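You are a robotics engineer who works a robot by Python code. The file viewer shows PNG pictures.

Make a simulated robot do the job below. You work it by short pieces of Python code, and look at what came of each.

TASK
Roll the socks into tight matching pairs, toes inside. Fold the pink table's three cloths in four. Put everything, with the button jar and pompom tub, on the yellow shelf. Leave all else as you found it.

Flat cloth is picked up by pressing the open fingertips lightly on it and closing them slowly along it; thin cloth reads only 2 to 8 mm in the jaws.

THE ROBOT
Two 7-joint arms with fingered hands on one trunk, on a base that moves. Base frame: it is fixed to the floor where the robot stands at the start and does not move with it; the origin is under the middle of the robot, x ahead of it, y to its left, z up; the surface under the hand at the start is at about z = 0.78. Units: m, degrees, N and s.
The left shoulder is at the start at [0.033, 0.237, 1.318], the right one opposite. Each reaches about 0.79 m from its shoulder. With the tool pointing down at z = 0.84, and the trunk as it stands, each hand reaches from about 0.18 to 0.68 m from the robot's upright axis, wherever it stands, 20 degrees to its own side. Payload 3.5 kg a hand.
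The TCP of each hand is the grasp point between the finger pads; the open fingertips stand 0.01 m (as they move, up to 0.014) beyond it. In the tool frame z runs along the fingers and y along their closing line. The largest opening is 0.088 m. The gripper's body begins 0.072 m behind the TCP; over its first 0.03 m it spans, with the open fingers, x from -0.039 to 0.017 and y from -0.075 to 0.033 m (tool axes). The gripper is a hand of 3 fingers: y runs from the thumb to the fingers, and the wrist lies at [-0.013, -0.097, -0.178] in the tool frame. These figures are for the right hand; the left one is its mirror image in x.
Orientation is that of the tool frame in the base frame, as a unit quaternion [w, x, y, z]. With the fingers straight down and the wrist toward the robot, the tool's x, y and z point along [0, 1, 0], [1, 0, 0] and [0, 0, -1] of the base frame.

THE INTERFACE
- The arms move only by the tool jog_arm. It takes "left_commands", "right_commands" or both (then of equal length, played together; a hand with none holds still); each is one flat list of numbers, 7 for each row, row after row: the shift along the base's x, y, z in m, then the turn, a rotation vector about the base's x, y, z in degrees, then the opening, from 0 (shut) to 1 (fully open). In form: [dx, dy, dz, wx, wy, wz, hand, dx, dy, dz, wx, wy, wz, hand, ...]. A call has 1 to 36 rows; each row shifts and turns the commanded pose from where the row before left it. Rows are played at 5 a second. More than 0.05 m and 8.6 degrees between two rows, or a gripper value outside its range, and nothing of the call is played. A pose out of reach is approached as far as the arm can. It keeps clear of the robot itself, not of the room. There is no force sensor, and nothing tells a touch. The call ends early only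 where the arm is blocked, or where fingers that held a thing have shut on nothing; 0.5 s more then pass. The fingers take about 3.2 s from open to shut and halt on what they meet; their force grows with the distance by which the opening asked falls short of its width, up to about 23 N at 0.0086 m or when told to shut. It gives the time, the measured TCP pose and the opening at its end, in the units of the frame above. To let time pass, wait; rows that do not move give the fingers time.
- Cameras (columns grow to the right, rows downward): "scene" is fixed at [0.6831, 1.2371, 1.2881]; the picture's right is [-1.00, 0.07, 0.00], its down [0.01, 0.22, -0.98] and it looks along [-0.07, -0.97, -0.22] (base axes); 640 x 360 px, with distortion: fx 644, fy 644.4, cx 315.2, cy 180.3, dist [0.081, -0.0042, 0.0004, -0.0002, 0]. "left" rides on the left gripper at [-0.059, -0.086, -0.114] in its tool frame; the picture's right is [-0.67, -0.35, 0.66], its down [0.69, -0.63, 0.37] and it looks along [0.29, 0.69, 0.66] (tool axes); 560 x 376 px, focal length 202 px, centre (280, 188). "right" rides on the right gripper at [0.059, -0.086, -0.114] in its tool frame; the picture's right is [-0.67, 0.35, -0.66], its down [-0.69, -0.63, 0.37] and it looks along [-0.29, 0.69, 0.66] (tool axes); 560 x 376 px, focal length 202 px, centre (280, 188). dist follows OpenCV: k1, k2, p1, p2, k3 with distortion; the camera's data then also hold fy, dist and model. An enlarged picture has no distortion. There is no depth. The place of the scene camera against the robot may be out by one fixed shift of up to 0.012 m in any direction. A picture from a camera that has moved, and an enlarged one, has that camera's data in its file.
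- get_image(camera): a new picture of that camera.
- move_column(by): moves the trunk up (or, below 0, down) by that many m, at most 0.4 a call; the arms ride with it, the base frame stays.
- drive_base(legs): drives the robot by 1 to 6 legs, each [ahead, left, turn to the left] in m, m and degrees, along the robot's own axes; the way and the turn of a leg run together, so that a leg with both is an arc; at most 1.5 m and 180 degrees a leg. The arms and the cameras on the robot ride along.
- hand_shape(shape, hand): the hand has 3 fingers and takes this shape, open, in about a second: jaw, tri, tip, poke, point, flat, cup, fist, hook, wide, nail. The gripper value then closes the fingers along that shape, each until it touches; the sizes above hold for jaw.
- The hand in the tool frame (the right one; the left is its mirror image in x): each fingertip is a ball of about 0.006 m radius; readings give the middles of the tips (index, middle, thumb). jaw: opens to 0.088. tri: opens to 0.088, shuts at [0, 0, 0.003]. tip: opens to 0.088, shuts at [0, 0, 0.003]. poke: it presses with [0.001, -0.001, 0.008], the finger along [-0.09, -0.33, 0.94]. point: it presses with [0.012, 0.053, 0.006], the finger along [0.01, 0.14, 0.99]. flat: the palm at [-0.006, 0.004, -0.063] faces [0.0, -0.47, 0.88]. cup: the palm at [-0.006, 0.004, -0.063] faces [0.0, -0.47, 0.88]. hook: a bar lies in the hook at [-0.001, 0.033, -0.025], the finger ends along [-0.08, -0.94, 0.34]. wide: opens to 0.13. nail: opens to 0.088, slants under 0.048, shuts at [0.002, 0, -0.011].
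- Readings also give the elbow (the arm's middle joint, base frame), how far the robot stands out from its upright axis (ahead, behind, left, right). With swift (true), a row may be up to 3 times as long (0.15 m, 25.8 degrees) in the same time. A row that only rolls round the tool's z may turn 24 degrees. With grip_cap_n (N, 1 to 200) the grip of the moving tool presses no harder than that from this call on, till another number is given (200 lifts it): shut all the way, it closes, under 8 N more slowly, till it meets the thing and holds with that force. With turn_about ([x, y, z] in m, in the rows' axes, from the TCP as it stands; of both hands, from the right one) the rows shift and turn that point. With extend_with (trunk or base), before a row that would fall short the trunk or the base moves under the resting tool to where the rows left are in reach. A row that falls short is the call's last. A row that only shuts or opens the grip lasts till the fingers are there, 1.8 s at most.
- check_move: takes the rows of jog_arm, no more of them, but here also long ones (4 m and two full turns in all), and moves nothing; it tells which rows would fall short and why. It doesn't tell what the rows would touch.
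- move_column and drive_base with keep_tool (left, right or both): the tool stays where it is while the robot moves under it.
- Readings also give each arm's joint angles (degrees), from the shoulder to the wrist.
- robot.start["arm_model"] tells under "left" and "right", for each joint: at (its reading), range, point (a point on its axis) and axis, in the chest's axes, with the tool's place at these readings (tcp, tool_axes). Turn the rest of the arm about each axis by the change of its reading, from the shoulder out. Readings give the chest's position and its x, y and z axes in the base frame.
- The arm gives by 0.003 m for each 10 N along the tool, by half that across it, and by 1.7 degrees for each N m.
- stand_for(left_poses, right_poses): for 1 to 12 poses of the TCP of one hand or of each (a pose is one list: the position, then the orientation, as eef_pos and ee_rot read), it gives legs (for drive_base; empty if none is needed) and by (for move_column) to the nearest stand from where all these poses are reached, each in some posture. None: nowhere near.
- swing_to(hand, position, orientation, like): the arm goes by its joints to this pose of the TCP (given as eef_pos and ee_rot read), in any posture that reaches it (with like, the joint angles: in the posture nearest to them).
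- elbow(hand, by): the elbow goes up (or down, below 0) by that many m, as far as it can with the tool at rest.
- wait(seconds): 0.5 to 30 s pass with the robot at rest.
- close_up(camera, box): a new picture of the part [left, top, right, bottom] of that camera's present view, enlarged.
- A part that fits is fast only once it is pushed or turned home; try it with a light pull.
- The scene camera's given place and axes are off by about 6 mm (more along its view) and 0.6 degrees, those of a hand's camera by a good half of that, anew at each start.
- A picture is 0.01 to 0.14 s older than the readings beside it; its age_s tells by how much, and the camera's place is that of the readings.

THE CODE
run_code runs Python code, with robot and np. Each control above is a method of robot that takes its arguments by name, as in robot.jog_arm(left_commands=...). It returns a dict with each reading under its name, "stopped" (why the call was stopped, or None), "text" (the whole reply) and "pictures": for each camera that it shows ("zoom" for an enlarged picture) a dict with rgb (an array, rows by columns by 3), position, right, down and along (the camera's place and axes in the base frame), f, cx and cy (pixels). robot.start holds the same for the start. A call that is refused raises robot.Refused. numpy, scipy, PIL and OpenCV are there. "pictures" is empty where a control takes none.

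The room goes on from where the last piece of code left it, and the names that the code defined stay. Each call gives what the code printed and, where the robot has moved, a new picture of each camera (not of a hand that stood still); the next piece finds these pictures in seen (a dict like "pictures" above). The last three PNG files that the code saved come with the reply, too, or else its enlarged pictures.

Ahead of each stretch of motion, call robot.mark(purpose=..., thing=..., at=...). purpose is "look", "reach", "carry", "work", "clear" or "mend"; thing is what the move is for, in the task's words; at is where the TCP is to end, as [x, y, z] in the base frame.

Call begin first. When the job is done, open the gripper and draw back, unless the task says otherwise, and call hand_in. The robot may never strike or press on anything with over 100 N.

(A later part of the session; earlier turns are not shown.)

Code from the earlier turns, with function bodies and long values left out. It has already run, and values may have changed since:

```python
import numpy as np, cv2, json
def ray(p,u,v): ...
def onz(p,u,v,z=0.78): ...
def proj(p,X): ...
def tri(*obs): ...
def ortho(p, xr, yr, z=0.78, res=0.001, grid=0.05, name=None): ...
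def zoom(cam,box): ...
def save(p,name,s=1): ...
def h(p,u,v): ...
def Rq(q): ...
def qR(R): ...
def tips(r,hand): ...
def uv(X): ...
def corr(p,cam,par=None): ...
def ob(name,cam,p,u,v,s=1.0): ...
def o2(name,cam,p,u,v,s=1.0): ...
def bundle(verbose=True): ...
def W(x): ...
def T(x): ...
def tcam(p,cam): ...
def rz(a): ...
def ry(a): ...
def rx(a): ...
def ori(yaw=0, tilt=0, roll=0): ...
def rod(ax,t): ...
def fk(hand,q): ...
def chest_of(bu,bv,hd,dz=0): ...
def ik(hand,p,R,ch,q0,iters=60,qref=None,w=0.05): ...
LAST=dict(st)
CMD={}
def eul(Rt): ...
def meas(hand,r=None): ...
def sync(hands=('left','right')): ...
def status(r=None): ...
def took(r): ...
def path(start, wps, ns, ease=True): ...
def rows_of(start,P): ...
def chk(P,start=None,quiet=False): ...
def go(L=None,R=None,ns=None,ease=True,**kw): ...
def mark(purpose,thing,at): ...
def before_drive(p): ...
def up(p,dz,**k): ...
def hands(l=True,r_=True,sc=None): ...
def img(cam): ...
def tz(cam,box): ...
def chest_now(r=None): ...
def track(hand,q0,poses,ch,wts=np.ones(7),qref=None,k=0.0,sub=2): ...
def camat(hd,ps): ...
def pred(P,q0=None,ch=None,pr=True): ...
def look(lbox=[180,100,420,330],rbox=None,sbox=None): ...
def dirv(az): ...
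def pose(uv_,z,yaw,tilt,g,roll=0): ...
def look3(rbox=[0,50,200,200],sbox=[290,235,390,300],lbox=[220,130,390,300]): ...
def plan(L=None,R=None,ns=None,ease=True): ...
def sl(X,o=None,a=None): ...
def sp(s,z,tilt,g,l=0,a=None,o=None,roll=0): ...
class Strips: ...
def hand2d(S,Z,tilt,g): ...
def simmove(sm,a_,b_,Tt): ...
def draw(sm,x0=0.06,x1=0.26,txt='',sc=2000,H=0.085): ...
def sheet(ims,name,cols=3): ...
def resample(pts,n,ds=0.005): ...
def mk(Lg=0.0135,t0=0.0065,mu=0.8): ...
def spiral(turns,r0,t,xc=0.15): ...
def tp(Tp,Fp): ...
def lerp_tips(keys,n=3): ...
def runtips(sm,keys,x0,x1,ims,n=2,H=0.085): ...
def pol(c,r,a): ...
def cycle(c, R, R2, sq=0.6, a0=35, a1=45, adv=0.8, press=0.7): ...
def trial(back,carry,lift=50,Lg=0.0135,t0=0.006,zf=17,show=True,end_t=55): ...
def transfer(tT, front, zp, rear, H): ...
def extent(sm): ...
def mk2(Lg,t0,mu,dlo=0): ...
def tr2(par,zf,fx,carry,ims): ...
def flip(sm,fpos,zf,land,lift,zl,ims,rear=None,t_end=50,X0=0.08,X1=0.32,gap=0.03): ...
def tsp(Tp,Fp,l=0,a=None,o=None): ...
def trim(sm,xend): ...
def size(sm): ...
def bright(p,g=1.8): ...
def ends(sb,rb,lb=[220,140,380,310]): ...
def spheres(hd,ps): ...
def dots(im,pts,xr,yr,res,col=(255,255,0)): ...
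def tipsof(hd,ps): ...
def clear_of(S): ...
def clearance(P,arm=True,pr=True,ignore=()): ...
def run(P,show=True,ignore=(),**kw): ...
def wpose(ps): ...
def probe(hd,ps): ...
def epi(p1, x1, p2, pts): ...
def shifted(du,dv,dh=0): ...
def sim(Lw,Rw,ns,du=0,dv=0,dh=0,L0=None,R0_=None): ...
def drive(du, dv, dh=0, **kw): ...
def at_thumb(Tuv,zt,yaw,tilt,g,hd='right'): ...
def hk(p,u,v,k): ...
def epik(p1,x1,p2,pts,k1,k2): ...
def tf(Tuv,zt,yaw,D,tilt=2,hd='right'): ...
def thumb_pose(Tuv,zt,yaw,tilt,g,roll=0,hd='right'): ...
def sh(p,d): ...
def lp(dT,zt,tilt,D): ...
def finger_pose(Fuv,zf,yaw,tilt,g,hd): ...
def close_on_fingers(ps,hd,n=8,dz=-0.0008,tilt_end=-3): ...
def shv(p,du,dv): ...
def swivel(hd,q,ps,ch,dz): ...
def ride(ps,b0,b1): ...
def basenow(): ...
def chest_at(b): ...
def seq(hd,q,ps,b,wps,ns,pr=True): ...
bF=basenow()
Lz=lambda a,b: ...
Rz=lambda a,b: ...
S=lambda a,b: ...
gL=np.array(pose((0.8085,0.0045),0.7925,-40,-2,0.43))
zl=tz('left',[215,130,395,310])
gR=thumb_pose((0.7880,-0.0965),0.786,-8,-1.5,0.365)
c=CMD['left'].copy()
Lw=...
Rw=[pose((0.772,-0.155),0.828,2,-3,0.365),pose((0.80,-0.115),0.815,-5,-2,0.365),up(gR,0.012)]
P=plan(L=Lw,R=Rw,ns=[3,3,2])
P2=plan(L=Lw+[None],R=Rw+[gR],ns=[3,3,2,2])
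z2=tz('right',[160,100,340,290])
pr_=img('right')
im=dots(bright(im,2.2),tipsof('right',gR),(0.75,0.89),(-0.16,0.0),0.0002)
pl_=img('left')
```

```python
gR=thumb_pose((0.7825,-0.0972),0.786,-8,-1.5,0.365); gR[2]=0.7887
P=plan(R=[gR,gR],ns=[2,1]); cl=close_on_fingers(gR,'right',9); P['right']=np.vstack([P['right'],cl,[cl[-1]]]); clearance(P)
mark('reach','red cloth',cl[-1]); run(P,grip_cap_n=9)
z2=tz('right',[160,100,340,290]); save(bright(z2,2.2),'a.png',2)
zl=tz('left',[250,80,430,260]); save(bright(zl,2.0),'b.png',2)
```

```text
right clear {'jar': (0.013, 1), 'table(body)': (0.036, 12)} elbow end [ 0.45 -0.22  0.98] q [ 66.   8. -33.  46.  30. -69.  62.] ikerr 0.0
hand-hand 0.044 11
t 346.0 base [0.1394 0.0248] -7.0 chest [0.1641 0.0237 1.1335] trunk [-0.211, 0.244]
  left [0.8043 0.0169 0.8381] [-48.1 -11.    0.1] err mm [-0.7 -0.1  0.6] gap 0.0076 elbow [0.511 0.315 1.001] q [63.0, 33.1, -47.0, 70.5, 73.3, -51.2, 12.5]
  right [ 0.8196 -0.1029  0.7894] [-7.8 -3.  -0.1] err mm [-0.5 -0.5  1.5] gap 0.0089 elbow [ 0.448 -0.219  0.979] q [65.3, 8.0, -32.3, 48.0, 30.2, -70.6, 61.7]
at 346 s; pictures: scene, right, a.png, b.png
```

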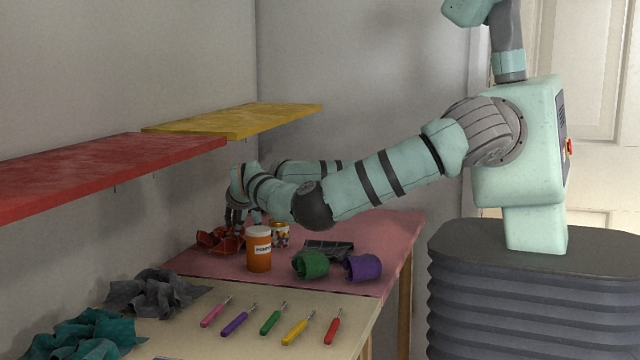

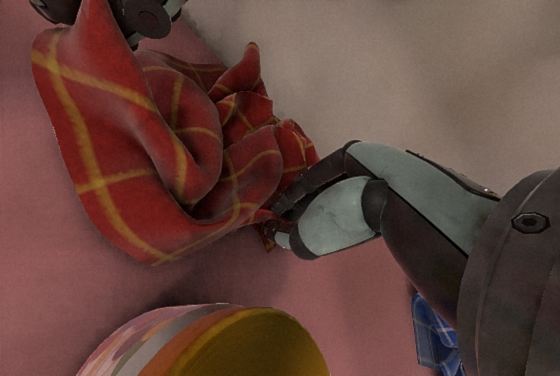

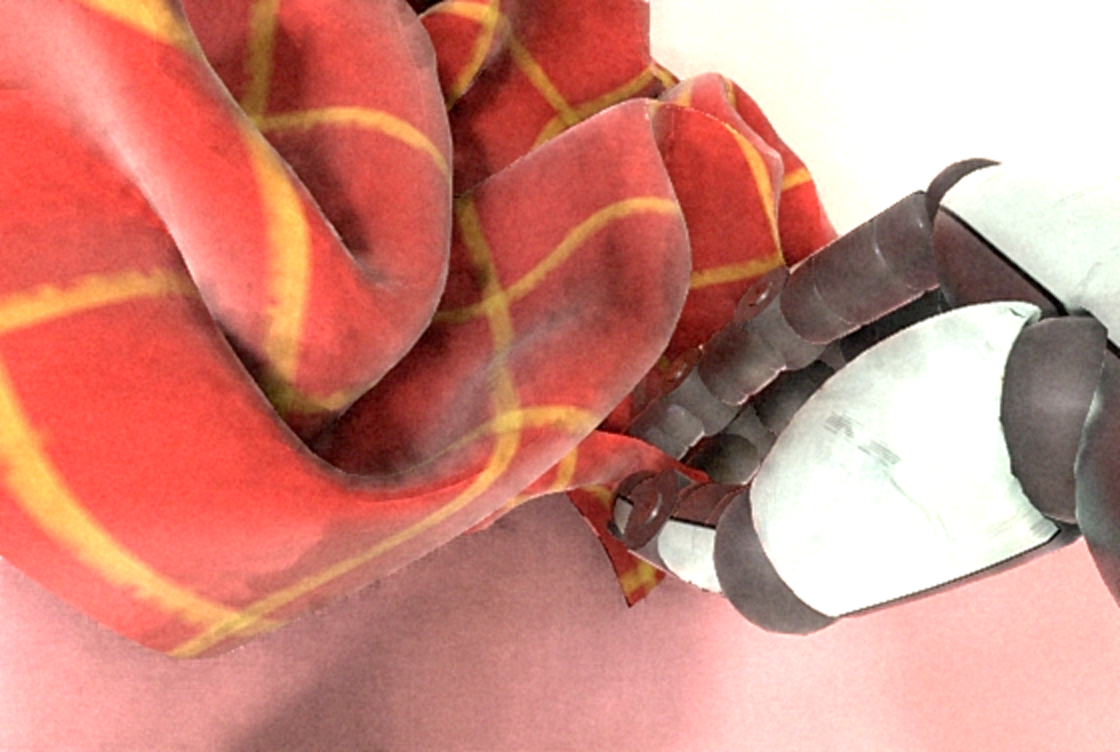

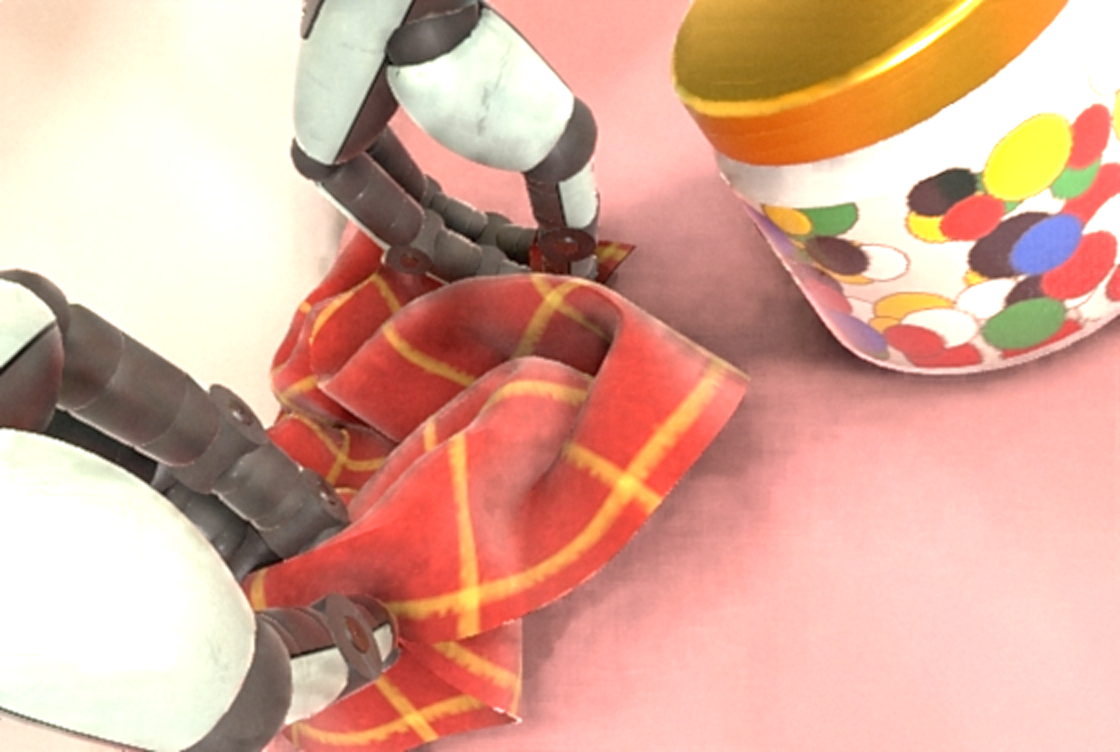

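```python
Lw=[pose((0.803,0.012),0.86,-46,-20,0),pose((0.80,-0.02),0.89,-40,-28,0),pose((0.797,-0.05),0.905,-34,-32,0)]
Rw=[pose((0.818,-0.135),0.825,-8,-10,0),pose((0.814,-0.20),0.875,-6,-22,0),pose((0.808,-0.25),0.90,-3,-30,0)]
P=plan(L=Lw,R=Rw,ns=[4,4,4]); clearance(P); print(chk(P,quiet=True))
b0=basenow()
for f in np.linspace(0,1,6):
    b=b0+(bF-b0)*f
    for hd,p in (('left',Lw[-1]),('right',Rw[-1])):
        pp=ride(p,b0,b); c=clear_of(spheres(hd,pp)); print(round(f,1),hd,pp[:2].round(3),{k:round(v,3) for k,v in c.items() if v<0.045},end=' | ')
    print()
o=pred(P)
for hd,p in (('left',Lw[-1]),('right',Rw[-1])):
    q=o[hd][-1][0]; ps=ride(p,b0,bF); v=-0.16 if hd=='left' else -0.372; y=-18 if hd=='left' else -10
    seq(hd,q,ps,bF,[ps,pose((0.55,v),1.02,y,-25,0),pose((0.715,v),0.86,y,-20,0),pose((0.585,v),0.80,y,-3,0)],[1,8,8,8])
```

```text
left clear {'tub': (0.035, 0), 'shelf': (0.024, 0)} elbow end [0.48 0.27 0.94] q [ 53.  20. -34.  85.  27. -50.  42.] ikerr 0.0
right clear {'jar': (0.026, 0), 'shelf': (0.043, 5), 'table(body)': (0.041, 0)} elbow end [ 0.38 -0.37  0.95] q [ 48.  35. -28.  87.  24. -57.  58.] ikerr 0.0
every row is in reach
0.0 left [ 0.797 -0.05 ] {} | 0.0 right [ 0.808 -0.25 ] {} | 
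0.2 left [ 0.784 -0.078] {} | 0.2 right [ 0.786 -0.278] {} | 
0.4 left [ 0.77  -0.106] {} | 0.4 right [ 0.762 -0.306] {} | 
0.6 left [ 0.754 -0.133] {} | 0.6 right [ 0.737 -0.333] {} | 
0.8 left [ 0.737 -0.16 ] {} | 0.8 right [ 0.711 -0.359] {} | 
1.0 left [ 0.719 -0.187] {} | 1.0 right [ 0.683 -0.384] {} | 
left end q [ 53.  20. -34.  85.  27. -50.  42.] max err 0.0 elbow end [0.48 0.27 0.94] elbow v min 0.274 z min 0.939 wrist end [0.66 0.06 1.  ]
right end q [ 48.  35. -28.  87.  24. -57.  58.] max err 0.0 elbow end [ 0.38 -0.37  0.95] elbow v min -0.369 z min 0.95 wrist end [ 0.63 -0.25  1.01]
   left [  0.719  -0.187   0.905 -47.5   -32.   ] q [ 53.  20. -34.  85.  27. -50.  42.] err 0.0 elbow [0.485 0.202 0.939]
   left [  0.55  -0.16   1.02 -18.   -25.  ] q [  46.  -16.  -30.  114.    8. -126.   72.] err 0.0 elbow [0.362 0.067 0.908]
   left [  0.715  -0.16    0.86  -18.    -20.   ] q [ 51.   7. -29.  80.  11. -83.  72.] err 0.0 elbow [0.449 0.146 0.919]
   left [  0.585  -0.16    0.8   -18.     -3.   ] q [  38.   -5.  -30.   90.   16. -104.   75.] err 0.0 elbow [0.371 0.128 0.876]
   right [  0.683  -0.384   0.9   -16.5   -30.   ] q [ 48.  35. -28.  87.  24. -57.  58.] err 0.0 elbow [ 0.236 -0.4    0.952]
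   right [  0.55   -0.372   1.02  -10.    -25.   ] q [ 42.  56. -15. 122.  60. -84.  64.] err 0.0 elbow [ 0.162 -0.472  1.005]
   right [  0.715  -0.372   0.86  -10.    -20.   ] q [ 56.  31. -32.  69.  39. -52.  42.] err 0.0 elbow [ 0.278 -0.384  0.976]
   right [  0.585  -0.372   0.8   -10.     -3.   ] q [ 42.  41. -31.  91.  54. -73.  50.] err 0.0 elbow [ 0.197 -0.423  0.95 ]
at 346 s; pictures: scene
```

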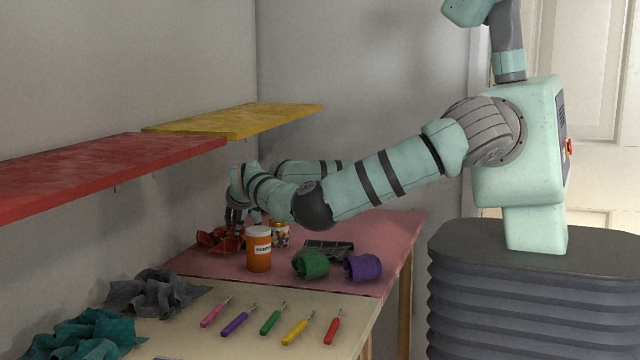

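```python
mark('work','red cloth',pose((0.63,-0.27),0.95,0,0,0)); run(P)
pl_=img('left'); pr_=img('right'); save(bright(pl_,1.8),'a.png',2); save(bright(pr_,1.8),'b.png',2)
zs=tz('scene',[170,170,330,270]); save(bright(zs,2.0),'c.png',1.5)
```

```text
t 349.5 base [0.1394 0.0247] -7.0 chest [0.1639 0.0226 1.1334] trunk [-0.211, 0.244]
  left [ 0.7959 -0.0514  0.9053] [-34.1 -31.9   0.1] err mm [-1.1 -1.4  0.3] gap 0.0076 elbow [0.475 0.273 0.938] q [52.5, 20.1, -33.3, 85.8, 27.5, -51.3, 41.5]
  right [ 0.8072 -0.2506  0.9007] [ -3.1 -30.    0. ] err mm [-0.8 -0.6  0.7] gap 0.0065 elbow [ 0.375 -0.37   0.95 ] q [47.5, 34.4, -27.1, 87.9, 23.6, -58.2, 57.6]
at 350 s; pictures: scene, right, left, a.png, b.png, c.png
```

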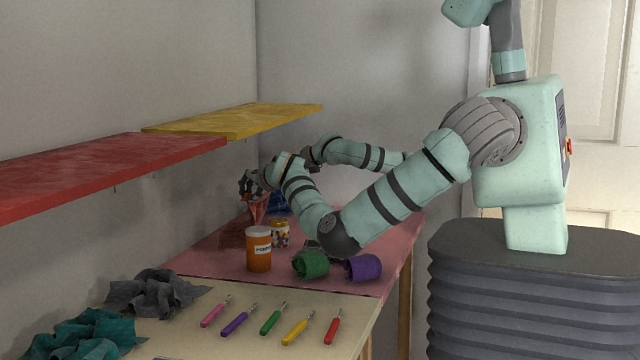

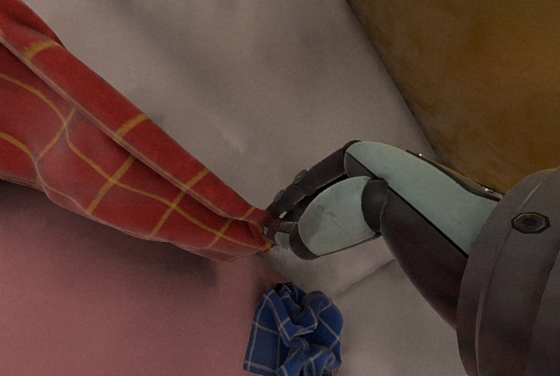

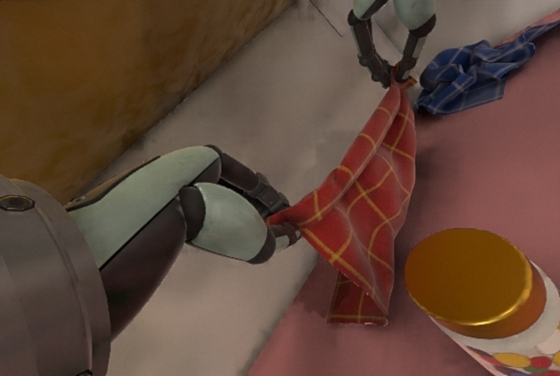

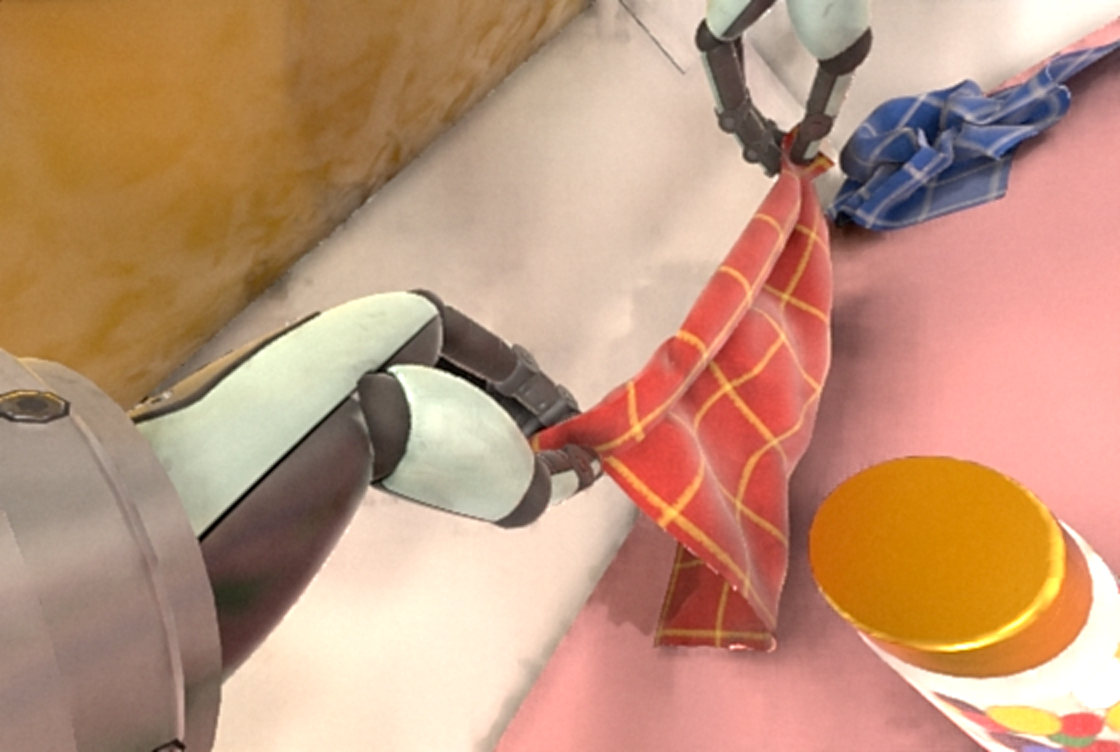

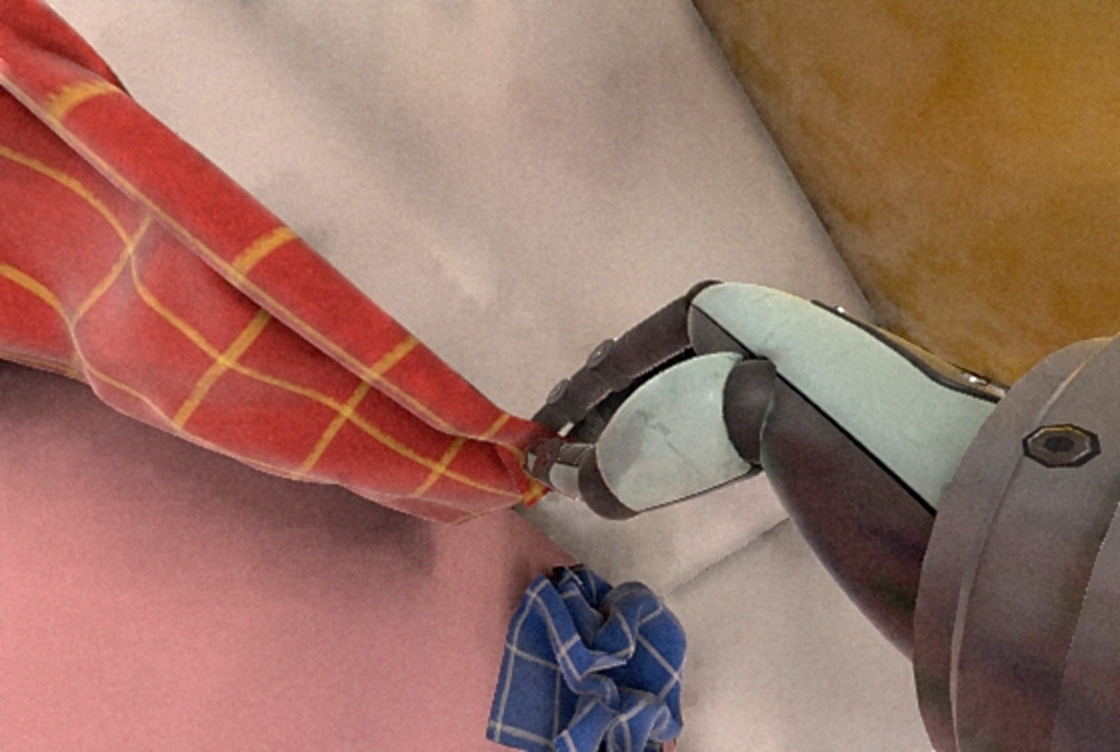

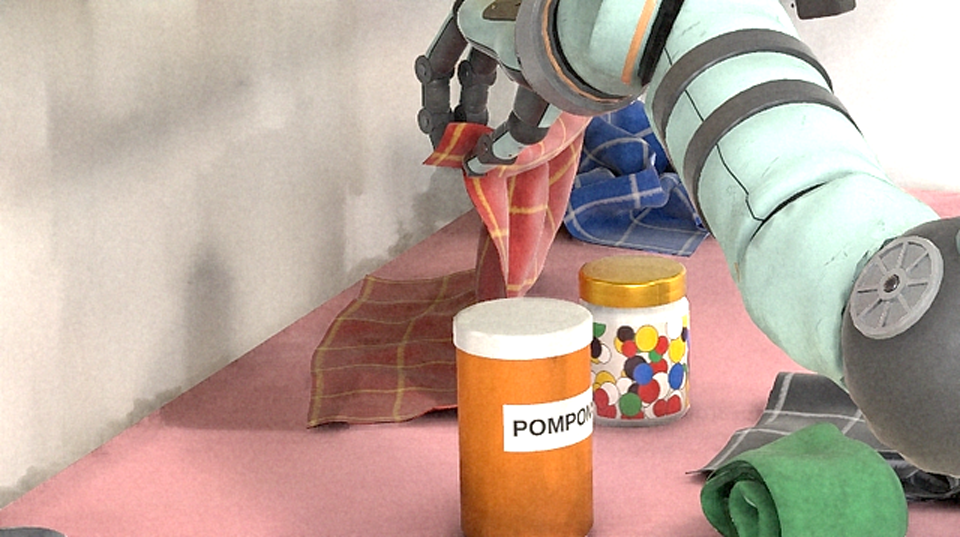

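```python
d=bF-basenow(); drive(*d); status()
pl_=img('left'); pr_=img('right'); save(bright(pl_,1.8),'a.png',2); save(bright(pr_,1.8),'b.png',2)
zs=tz('scene',[190,170,350,270]); save(bright(zs,2.0),'c.png',1.5)
```

```text
t 351.4 base [0.1021 0.0436] -20.4 chest [0.1206 0.0323 1.1334] trunk [-0.211, 0.243]
  left [ 0.7174 -0.1882  0.9051] [-47.7 -31.9   0. ] err mm [0. 0. 0.] gap 0.0076 elbow [0.482 0.203 0.938] q [52.5, 20.1, -33.3, 85.8, 27.5, -51.2, 41.5]
  right [ 0.6815 -0.3847  0.8997] [-16.7 -30.1   0. ] err mm [0. 0. 0.] gap 0.0065 elbow [ 0.233 -0.398  0.95 ] q [47.4, 34.4, -27.2, 87.8, 23.5, -58.0, 57.6]
at 352 s; pictures: scene, right, left, a.png, b.png, c.png
```

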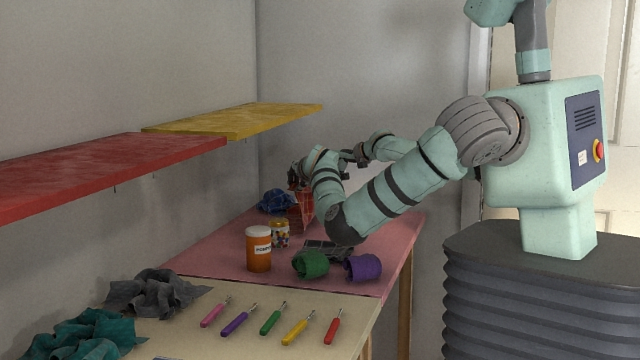

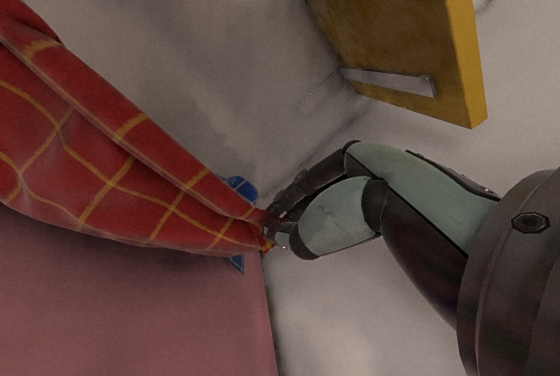

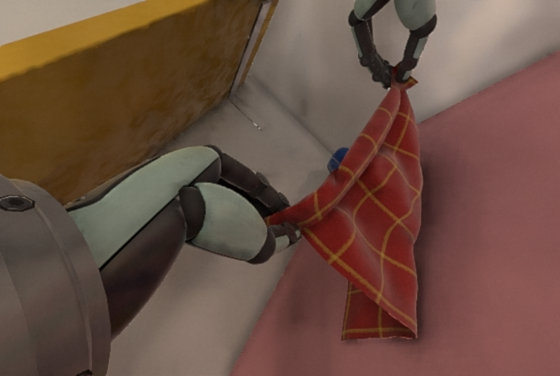

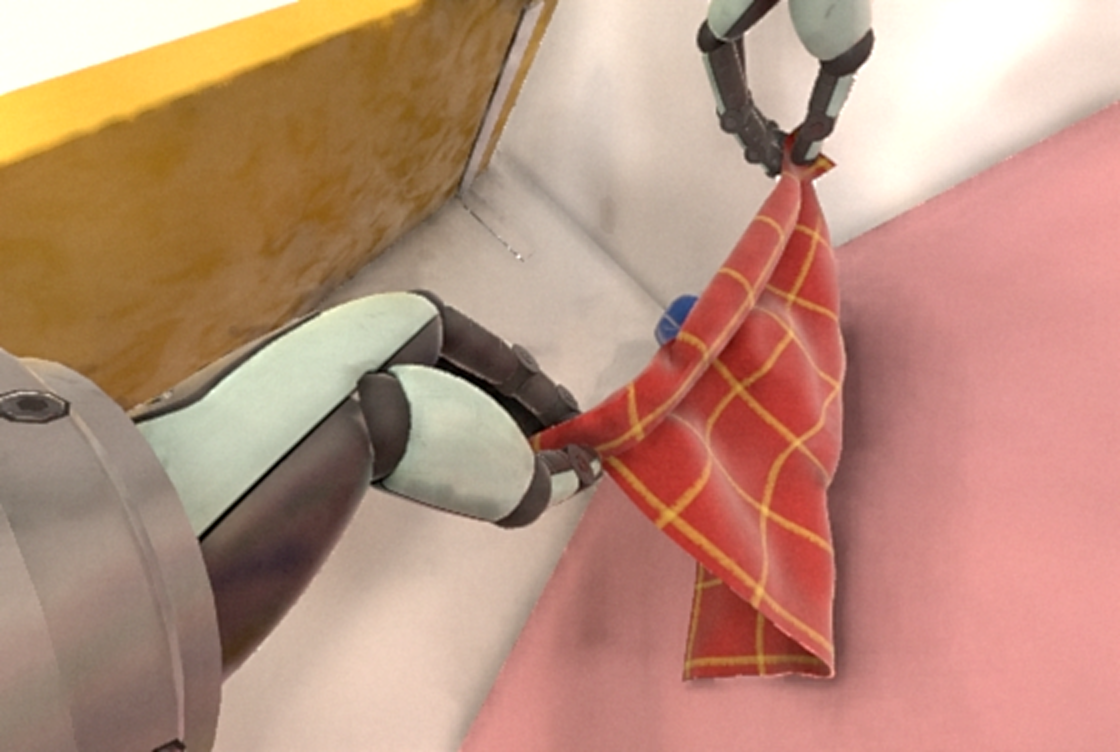

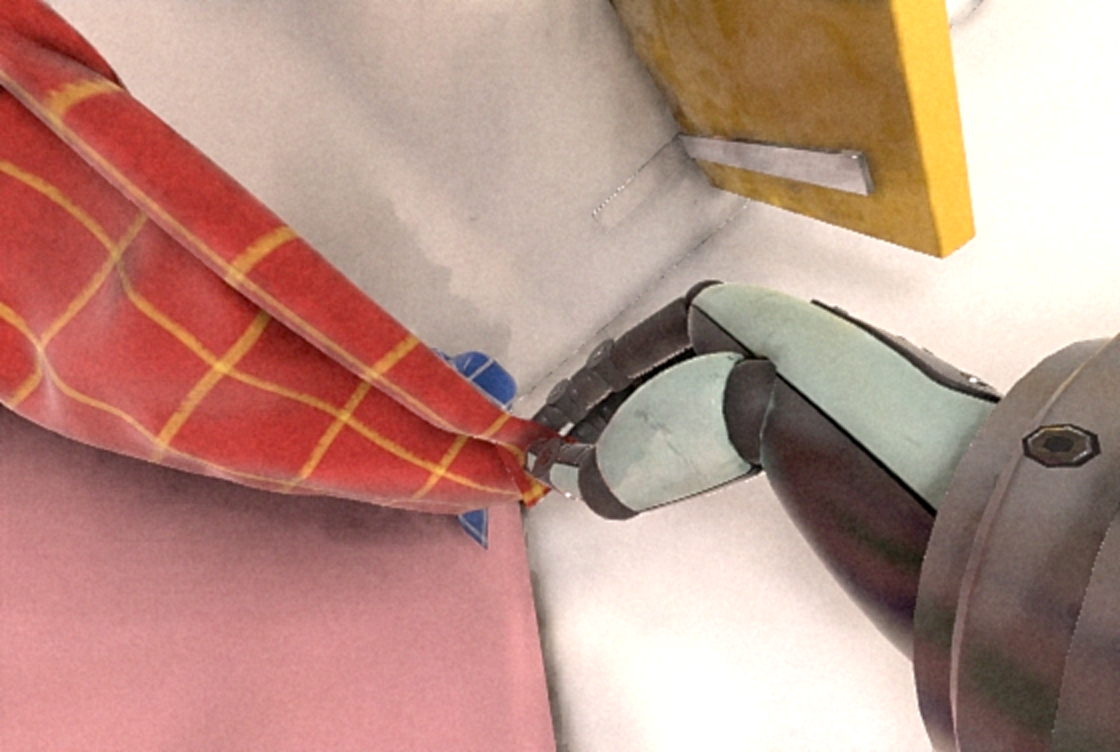

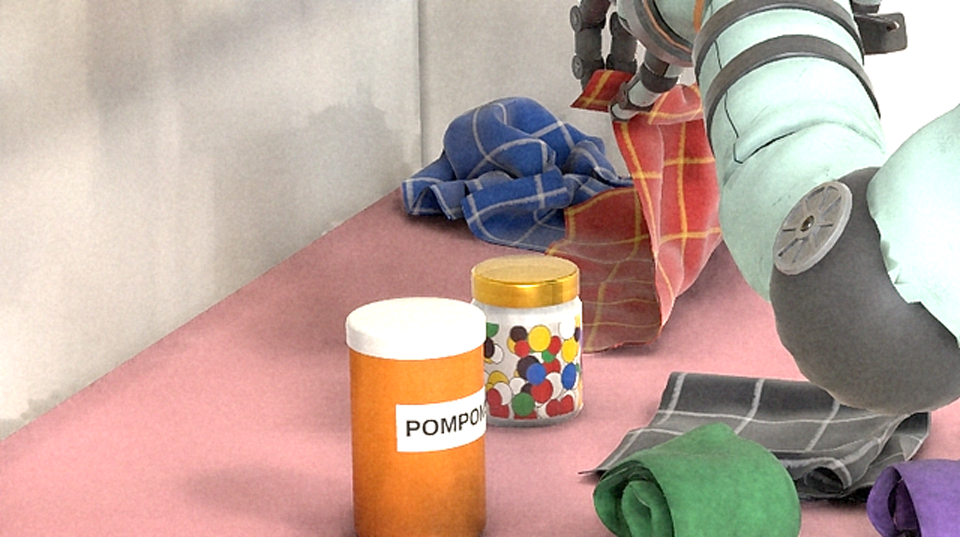

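```python
bF=basenow()
for tuck in (0,-0.025,-0.04):
  for yr,tl,uh in ((-10,-25,0.565),(-16,-30,0.565)):
    print('tuck',tuck,yr,tl)
    q=swivel('right',LAST['right_joint angles'],CMD['right'],chest_now(),tuck) if tuck else LAST['right_joint angles']
    seq('right',q,CMD['right'],bF,[pose((uh,-0.372),1.025,yr,tl,0),pose((uh+0.165,-0.372),0.86,yr,-20,0),pose((uh+0.035,-0.372),0.80,yr,-3,0)],[8,8,8])
for tl in (-10,-20):
    seq('left',LAST['left_joint angles'],CMD['left'],bF,[pose((0.565,-0.16),1.025,-22,tl,0),pose((0.73,-0.16),0.86,-22,-15,0),pose((0.60,-0.16),0.80,-22,-3,0)],[8,8,8])
```

```text
tuck 0 -10 -25
   right [  0.565  -0.372   1.025 -10.    -25.   ] q [ 45.  53. -16. 119.  60. -85.  62.] err 0.0 elbow [ 0.178 -0.466  1.004]
   right [  0.73   -0.372   0.86  -10.    -20.   ] q [ 59.  29. -32.  63.  39. -49.  39.] err 0.0 elbow [ 0.292 -0.374  0.983]
   right [  0.6    -0.372   0.8   -10.     -3.   ] q [ 44.  39. -31.  87.  53. -73.  48.] err 0.0 elbow [ 0.211 -0.415  0.95 ]
tuck 0 -16 -30
   right [  0.565  -0.372   1.025 -16.    -30.   ] q [ 42.  47. -14. 122.  48. -89.  67.] err 0.0 elbow [ 0.181 -0.448  0.975]
   right [  0.73   -0.372   0.86  -16.    -20.   ] q [ 59.  27. -32.  64.  32. -54.  50.] err 0.0 elbow [ 0.295 -0.367  0.979]
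   right [  0.6    -0.372   0.8   -16.     -3.   ] q [ 44.  37. -30.  88.  49. -77.  55.] err 0.0 elbow [ 0.213 -0.406  0.942]
tuck -0.025 -10 -25
   right [  0.565  -0.372   1.025 -10.    -25.   ] q [ 42.  39.  -5. 118.  59. -95.  53.] err 0.0 elbow [ 0.2   -0.424  0.953]
   right [  0.73   -0.372   0.86  -10.    -20.   ] q [ 56.  23. -21.  63.  36. -53.  31.] err 0.0 elbow [ 0.293 -0.352  0.963]
   right [  0.6    -0.372   0.8   -10.     -3.   ] q [ 40.  30. -18.  87.  49. -80.  40.] err 0.0 elbow [ 0.212 -0.379  0.917]
tuck -0.025 -16 -30
   right [  0.565  -0.372   1.025 -16.    -30.   ] q [ 40.  33.  -5. 122.  47. -96.  55.] err 0.0 elbow [ 0.201 -0.4    0.929]
   right [  0.73   -0.372   0.86  -16.    -20.   ] q [ 56.  22. -21.  64.  28. -56.  41.] err 0.0 elbow [ 0.295 -0.344  0.96 ]
   right [  0.6    -0.372   0.8   -16.     -3.   ] q [ 40.  27. -17.  88.  44. -83.  46.] err 0.0 elbow [ 0.214 -0.368  0.91 ]
tuck -0.04 -10 -25
   right [  0.565  -0.372   1.025 -10.    -25.   ] q [  42.   29.    2.  118.   57. -102.   46.] err 0.0 elbow [ 0.219 -0.384  0.925]
   right [  0.73   -0.372   0.86  -10.    -20.   ] q [ 55.  19. -12.  63.  33. -55.  25.] err 0.0 elbow [ 0.295 -0.334  0.952]
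   right [  0.6    -0.372   0.8   -10.     -3.   ] q [ 38.  22.  -9.  87.  46. -84.  33.] err 0.0 elbow [ 0.216 -0.348  0.898]
tuck -0.04 -16 -30
   right [  0.565  -0.372   1.025 -16.    -30.   ] q [  39.   23.    2.  122.   45. -100.   47.] err 0.0 elbow [ 0.218 -0.359  0.906]
   right [  0.73   -0.372   0.86  -16.    -20.   ] q [ 55.  17. -13.  64.  25. -58.  35.] err 0.0 elbow [ 0.297 -0.326  0.949]
   right [  0.6    -0.372   0.8   -16.     -3.   ] q [ 38.  19.  -8.  87.  40. -86.  39.] err 0.0 elbow [ 0.219 -0.336  0.892]
   left [  0.565  -0.16    1.025 -22.    -10.   ] q [  57.  -17.  -16.  108.   33. -145.   79.] err 0.0 elbow [0.388 0.042 0.943]
   left [  0.73  -0.16   0.86 -22.   -15.  ] q [ 57.  12. -32.  76.  24. -82.  69.] err 0.0 elbow [0.478 0.154 0.945]
   left [  0.6   -0.16   0.8  -22.    -3.  ] q [  43.    3.  -34.   89.   26. -102.   77.] err 0.0 elbow [0.41  0.149 0.888]
   left [  0.565  -0.16    1.025 -22.    -20.   ] q [  51.  -14.  -23.  113.   20. -131.   72.] err 0.0 elbow [0.383 0.063 0.921]
   left [  0.73  -0.16   0.86 -22.   -15.  ] q [ 55.   9. -28.  76.  20. -82.  65.] err 0.0 elbow [0.466 0.145 0.936]
   left [  0.6   -0.16   0.8  -22.    -3.  ] q [  41.   -1.  -30.   89.   21. -101.   72.] err 0.0 elbow [0.393 0.139 0.882]
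at 352 s; pictures: none, as the robot has not moved
```

```python
mark('work','red cloth',pose((0.565,-0.265),1.03,0,0,0))
r=took(robot.elbow(hand='right',by=-0.03)); print(r['stopped']); status()
Lw=[pose((0.635,-0.172),0.955,-38,-25,0),pose((0.565,-0.162),1.03,-28,-18,0)]
Rw=[pose((0.62,-0.378),0.953,-14,-27,0),pose((0.565,-0.372),1.03,-12,-22,0)]
P=plan(L=Lw,R=Rw,ns=[6,6]); clearance(P); run(P)
pl_=img('left'); pr_=img('right'); save(bright(pl_,1.8),'a.png',2); save(bright(pr_,1.8),'b.png',2)
zs=tz('scene',[250,130,410,270]); save(bright(zs,2.0),'c.png',1.5)
```

```text
None
t 352.3 base [0.1022 0.0437] -20.4 chest [0.1206 0.0328 1.1332] trunk [-0.211, 0.243]
  left [ 0.7172 -0.1879  0.9052] [-47.7 -31.9   0. ] err mm [-0.2  0.2  0.1] gap 0.0076 elbow [0.482 0.203 0.938] q [52.5, 20.1, -33.3, 85.9, 27.6, -51.3, 41.5]
  right [ 0.6812 -0.3842  0.8997] [-16.6 -29.9  -0.1] err mm [-0.3  0.4  0. ] gap 0.0065 elbow [ 0.236 -0.363  0.92 ] q [44.0, 25.1, -15.5, 87.6, 22.5, -59.6, 44.4]
left clear {'purple': (0.03, 8)} elbow end [0.4  0.07 0.93] q [  53.  -12.  -21.  113.   30. -134.   71.] ikerr 0.0
right clear {'wallR': (0.043, 11)} elbow end [ 0.22 -0.41  0.95] q [  45.   36.   -4.  117.   61. -104.   56.] ikerr 0.0
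t 355.2 base [0.1022 0.0437] -20.4 chest [0.1195 0.032  1.1337] trunk [-0.211, 0.243]
  left [ 0.5645 -0.1626  1.0305] [-28.3 -18.    0.1] err mm [-0.5 -0.6  0.5] gap 0.0049 elbow [0.47  0.114 0.962] q [61.7, 5.4, -31.5, 114.5, 53.8, -141.2, 96.3]
  right [ 0.5639 -0.3724  1.0306] [-11.9 -22.1  -0.2] err mm [-1.1 -0.4  0.6] gap 0.0065 elbow [ 0.218 -0.411  0.953] q [45.0, 35.5, -3.7, 117.9, 61.1, -105.5, 56.3]
at 356 s; pictures: scene, right, left, a.png, b.png, c.png
```

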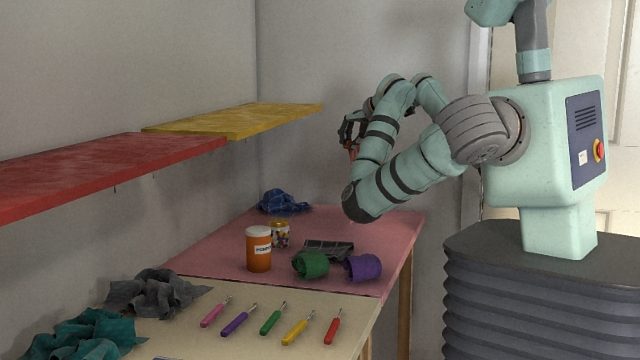

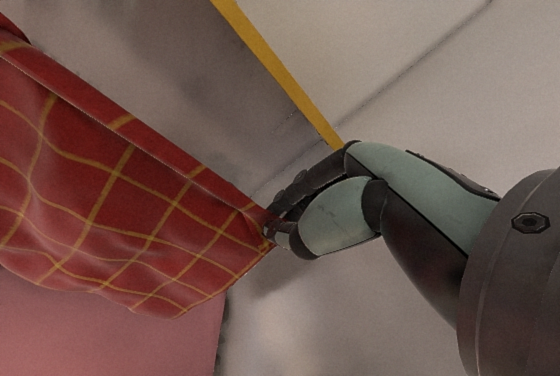

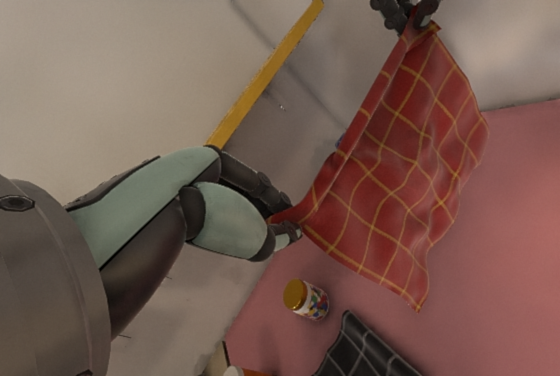

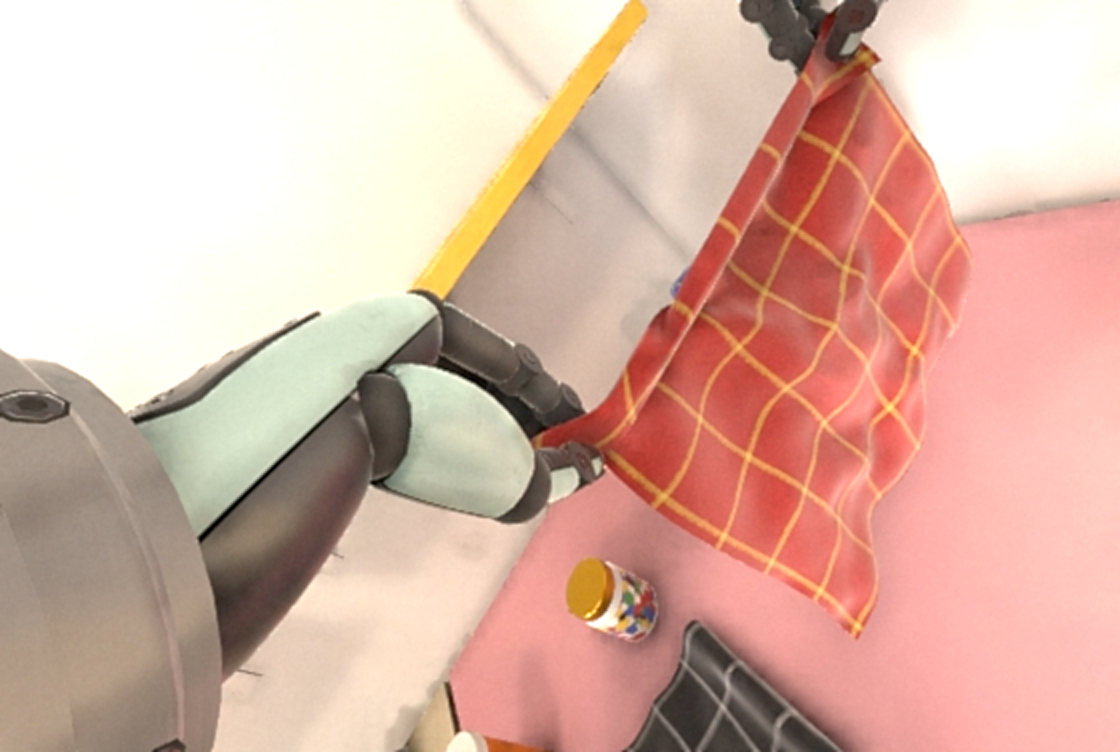

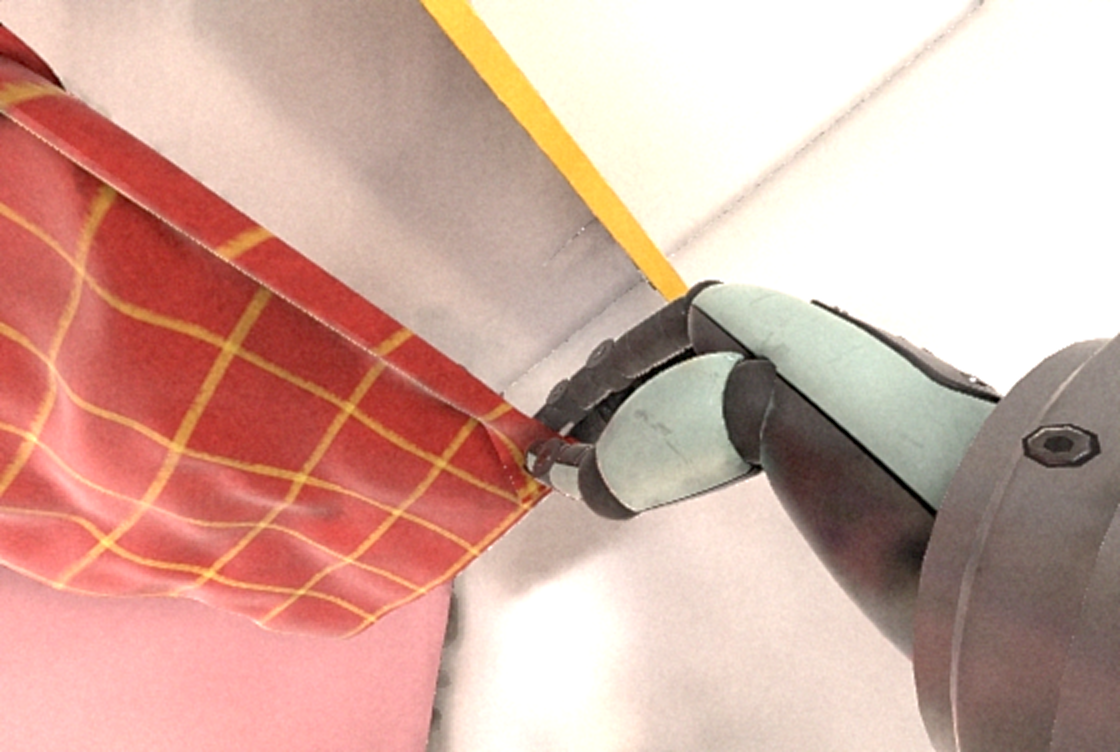

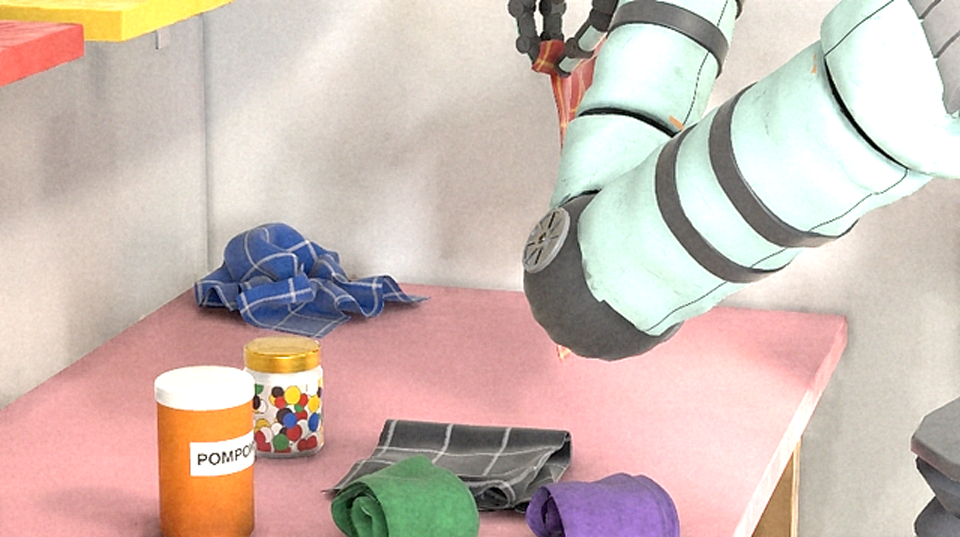

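```python
print(tri(hk(zs,562,358,1.5),h(pl_,858,638)))
# lower right corner and bottom edge from the two hand cameras
for a,b in [((950,335),(345,638)),((925,375),(262,622)),((920,445),(190,595)),((880,495),(60,588)),((965,250),(372,622)),((915,352),(105,543)),((930,290),(300,592))]:
    print(tri(h(pl_,*a),h(pr_,*b)))
zl=tz('left',[330,20,510,330]); save(bright(zl,1.8),'a.png',2)
zl2=tz('left',[250,180,350,260]); save(bright(zl2,1.9),'b.png',2)
```

```text
(array([ 0.5558, -0.1597,  0.8313]), [0.0046, 0.0046])
(array([ 0.6488, -0.481 ,  0.6552]), [0.0031, 0.0031])
(array([ 0.6141, -0.3837,  0.7326]), [0.006, 0.006])
(array([ 0.6298, -0.3409,  0.6784]), [0.0031, 0.0031])
(array([ 0.6096, -0.2722,  0.7206]), [0.009, 0.009])
(array([ 0.5738, -0.4092,  0.8531]), [0.001, 0.001])
(array([ 0.5398, -0.2839,  0.9206]), [0.0009, 0.0009])
(array([ 0.5679, -0.3579,  0.8756]), [0.0009, 0.0009])
at 357 s; pictures: a.png, b.png
```

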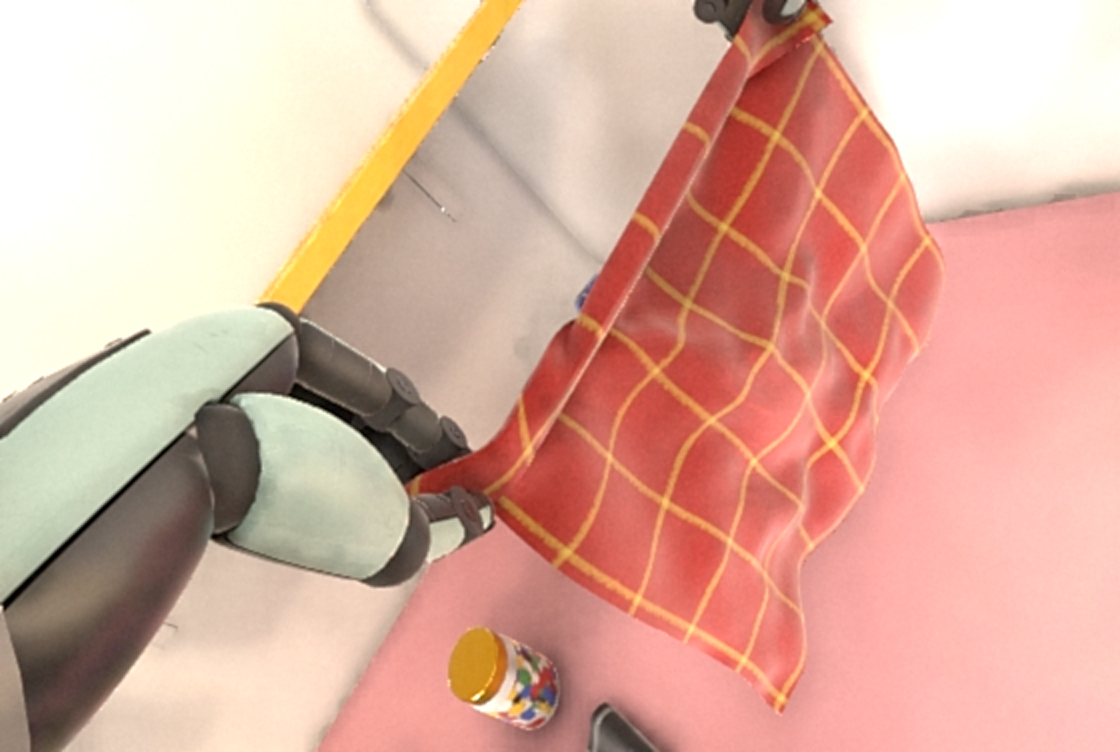

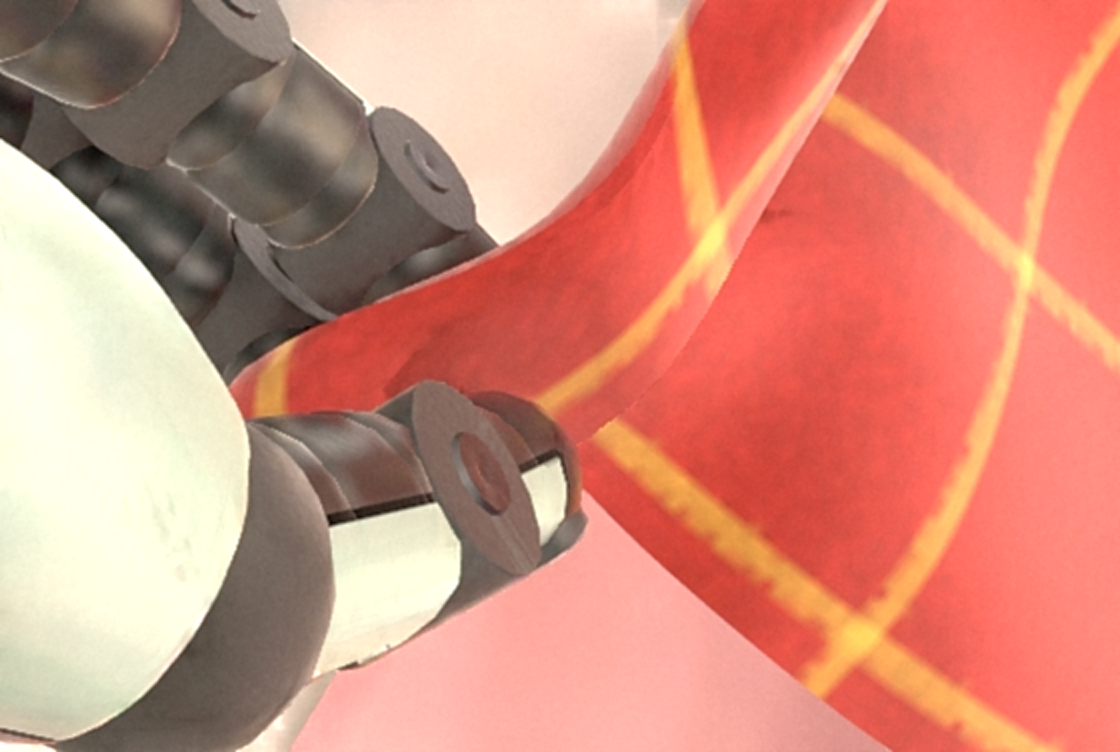

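```python
prof=[(0.553,1.008,-18,-22),(0.566,0.990,-18,-22),(0.605,0.970,-18,-22),(0.665,0.918,-19,-22),(0.725,0.862,-20,-22)]
Lw=[pose((u,-0.163),z,-28,tl,0) for u,z,tl,tr in prof]; Rw=[pose((u,-0.372),z,-12,tr,0) for u,z,tl,tr in prof]
P=plan(L=Lw,R=Rw,ns=[2,2,3,3,4]); clearance(P)
mark('work','red cloth',pose((0.725,-0.267),0.862,0,0,0)); run(P)
pl_=img('left'); pr_=img('right'); save(bright(pl_,1.8),'a.png',2); save(bright(pr_,1.8),'b.png',2)
zs=tz('scene',[250,160,410,260]); save(bright(zs,2.0),'c.png',1.5)
```

```text
left clear {} elbow end [0.51 0.19 0.98] q [ 62.  24. -49.  80.  28. -72.  78.] ikerr 0.0
right clear {} elbow end [ 0.28 -0.35  0.95] q [ 54.  22. -19.  66.  31. -53.  34.] ikerr 0.0
t 360.3 base [0.1022 0.0437] -20.4 chest [0.1209 0.0325 1.1337] trunk [-0.211, 0.243]
  left [ 0.7251 -0.1623  0.8618] [-28.2 -19.7   0.2] err mm [ 0.1  0.7 -0.2] gap 0.0049 elbow [0.513 0.196 0.982] q [62.5, 24.9, -51.1, 81.7, 29.7, -73.3, 80.1]
  right [ 0.7249 -0.3718  0.8618] [-11.9 -22.   -0.2] err mm [-0.1  0.2 -0.2] gap 0.0065 elbow [ 0.281 -0.348  0.951] q [53.6, 22.1, -18.6, 67.8, 30.5, -54.4, 34.5]
at 360 s; pictures: scene, right, left, a.png, b.png, c.png
```

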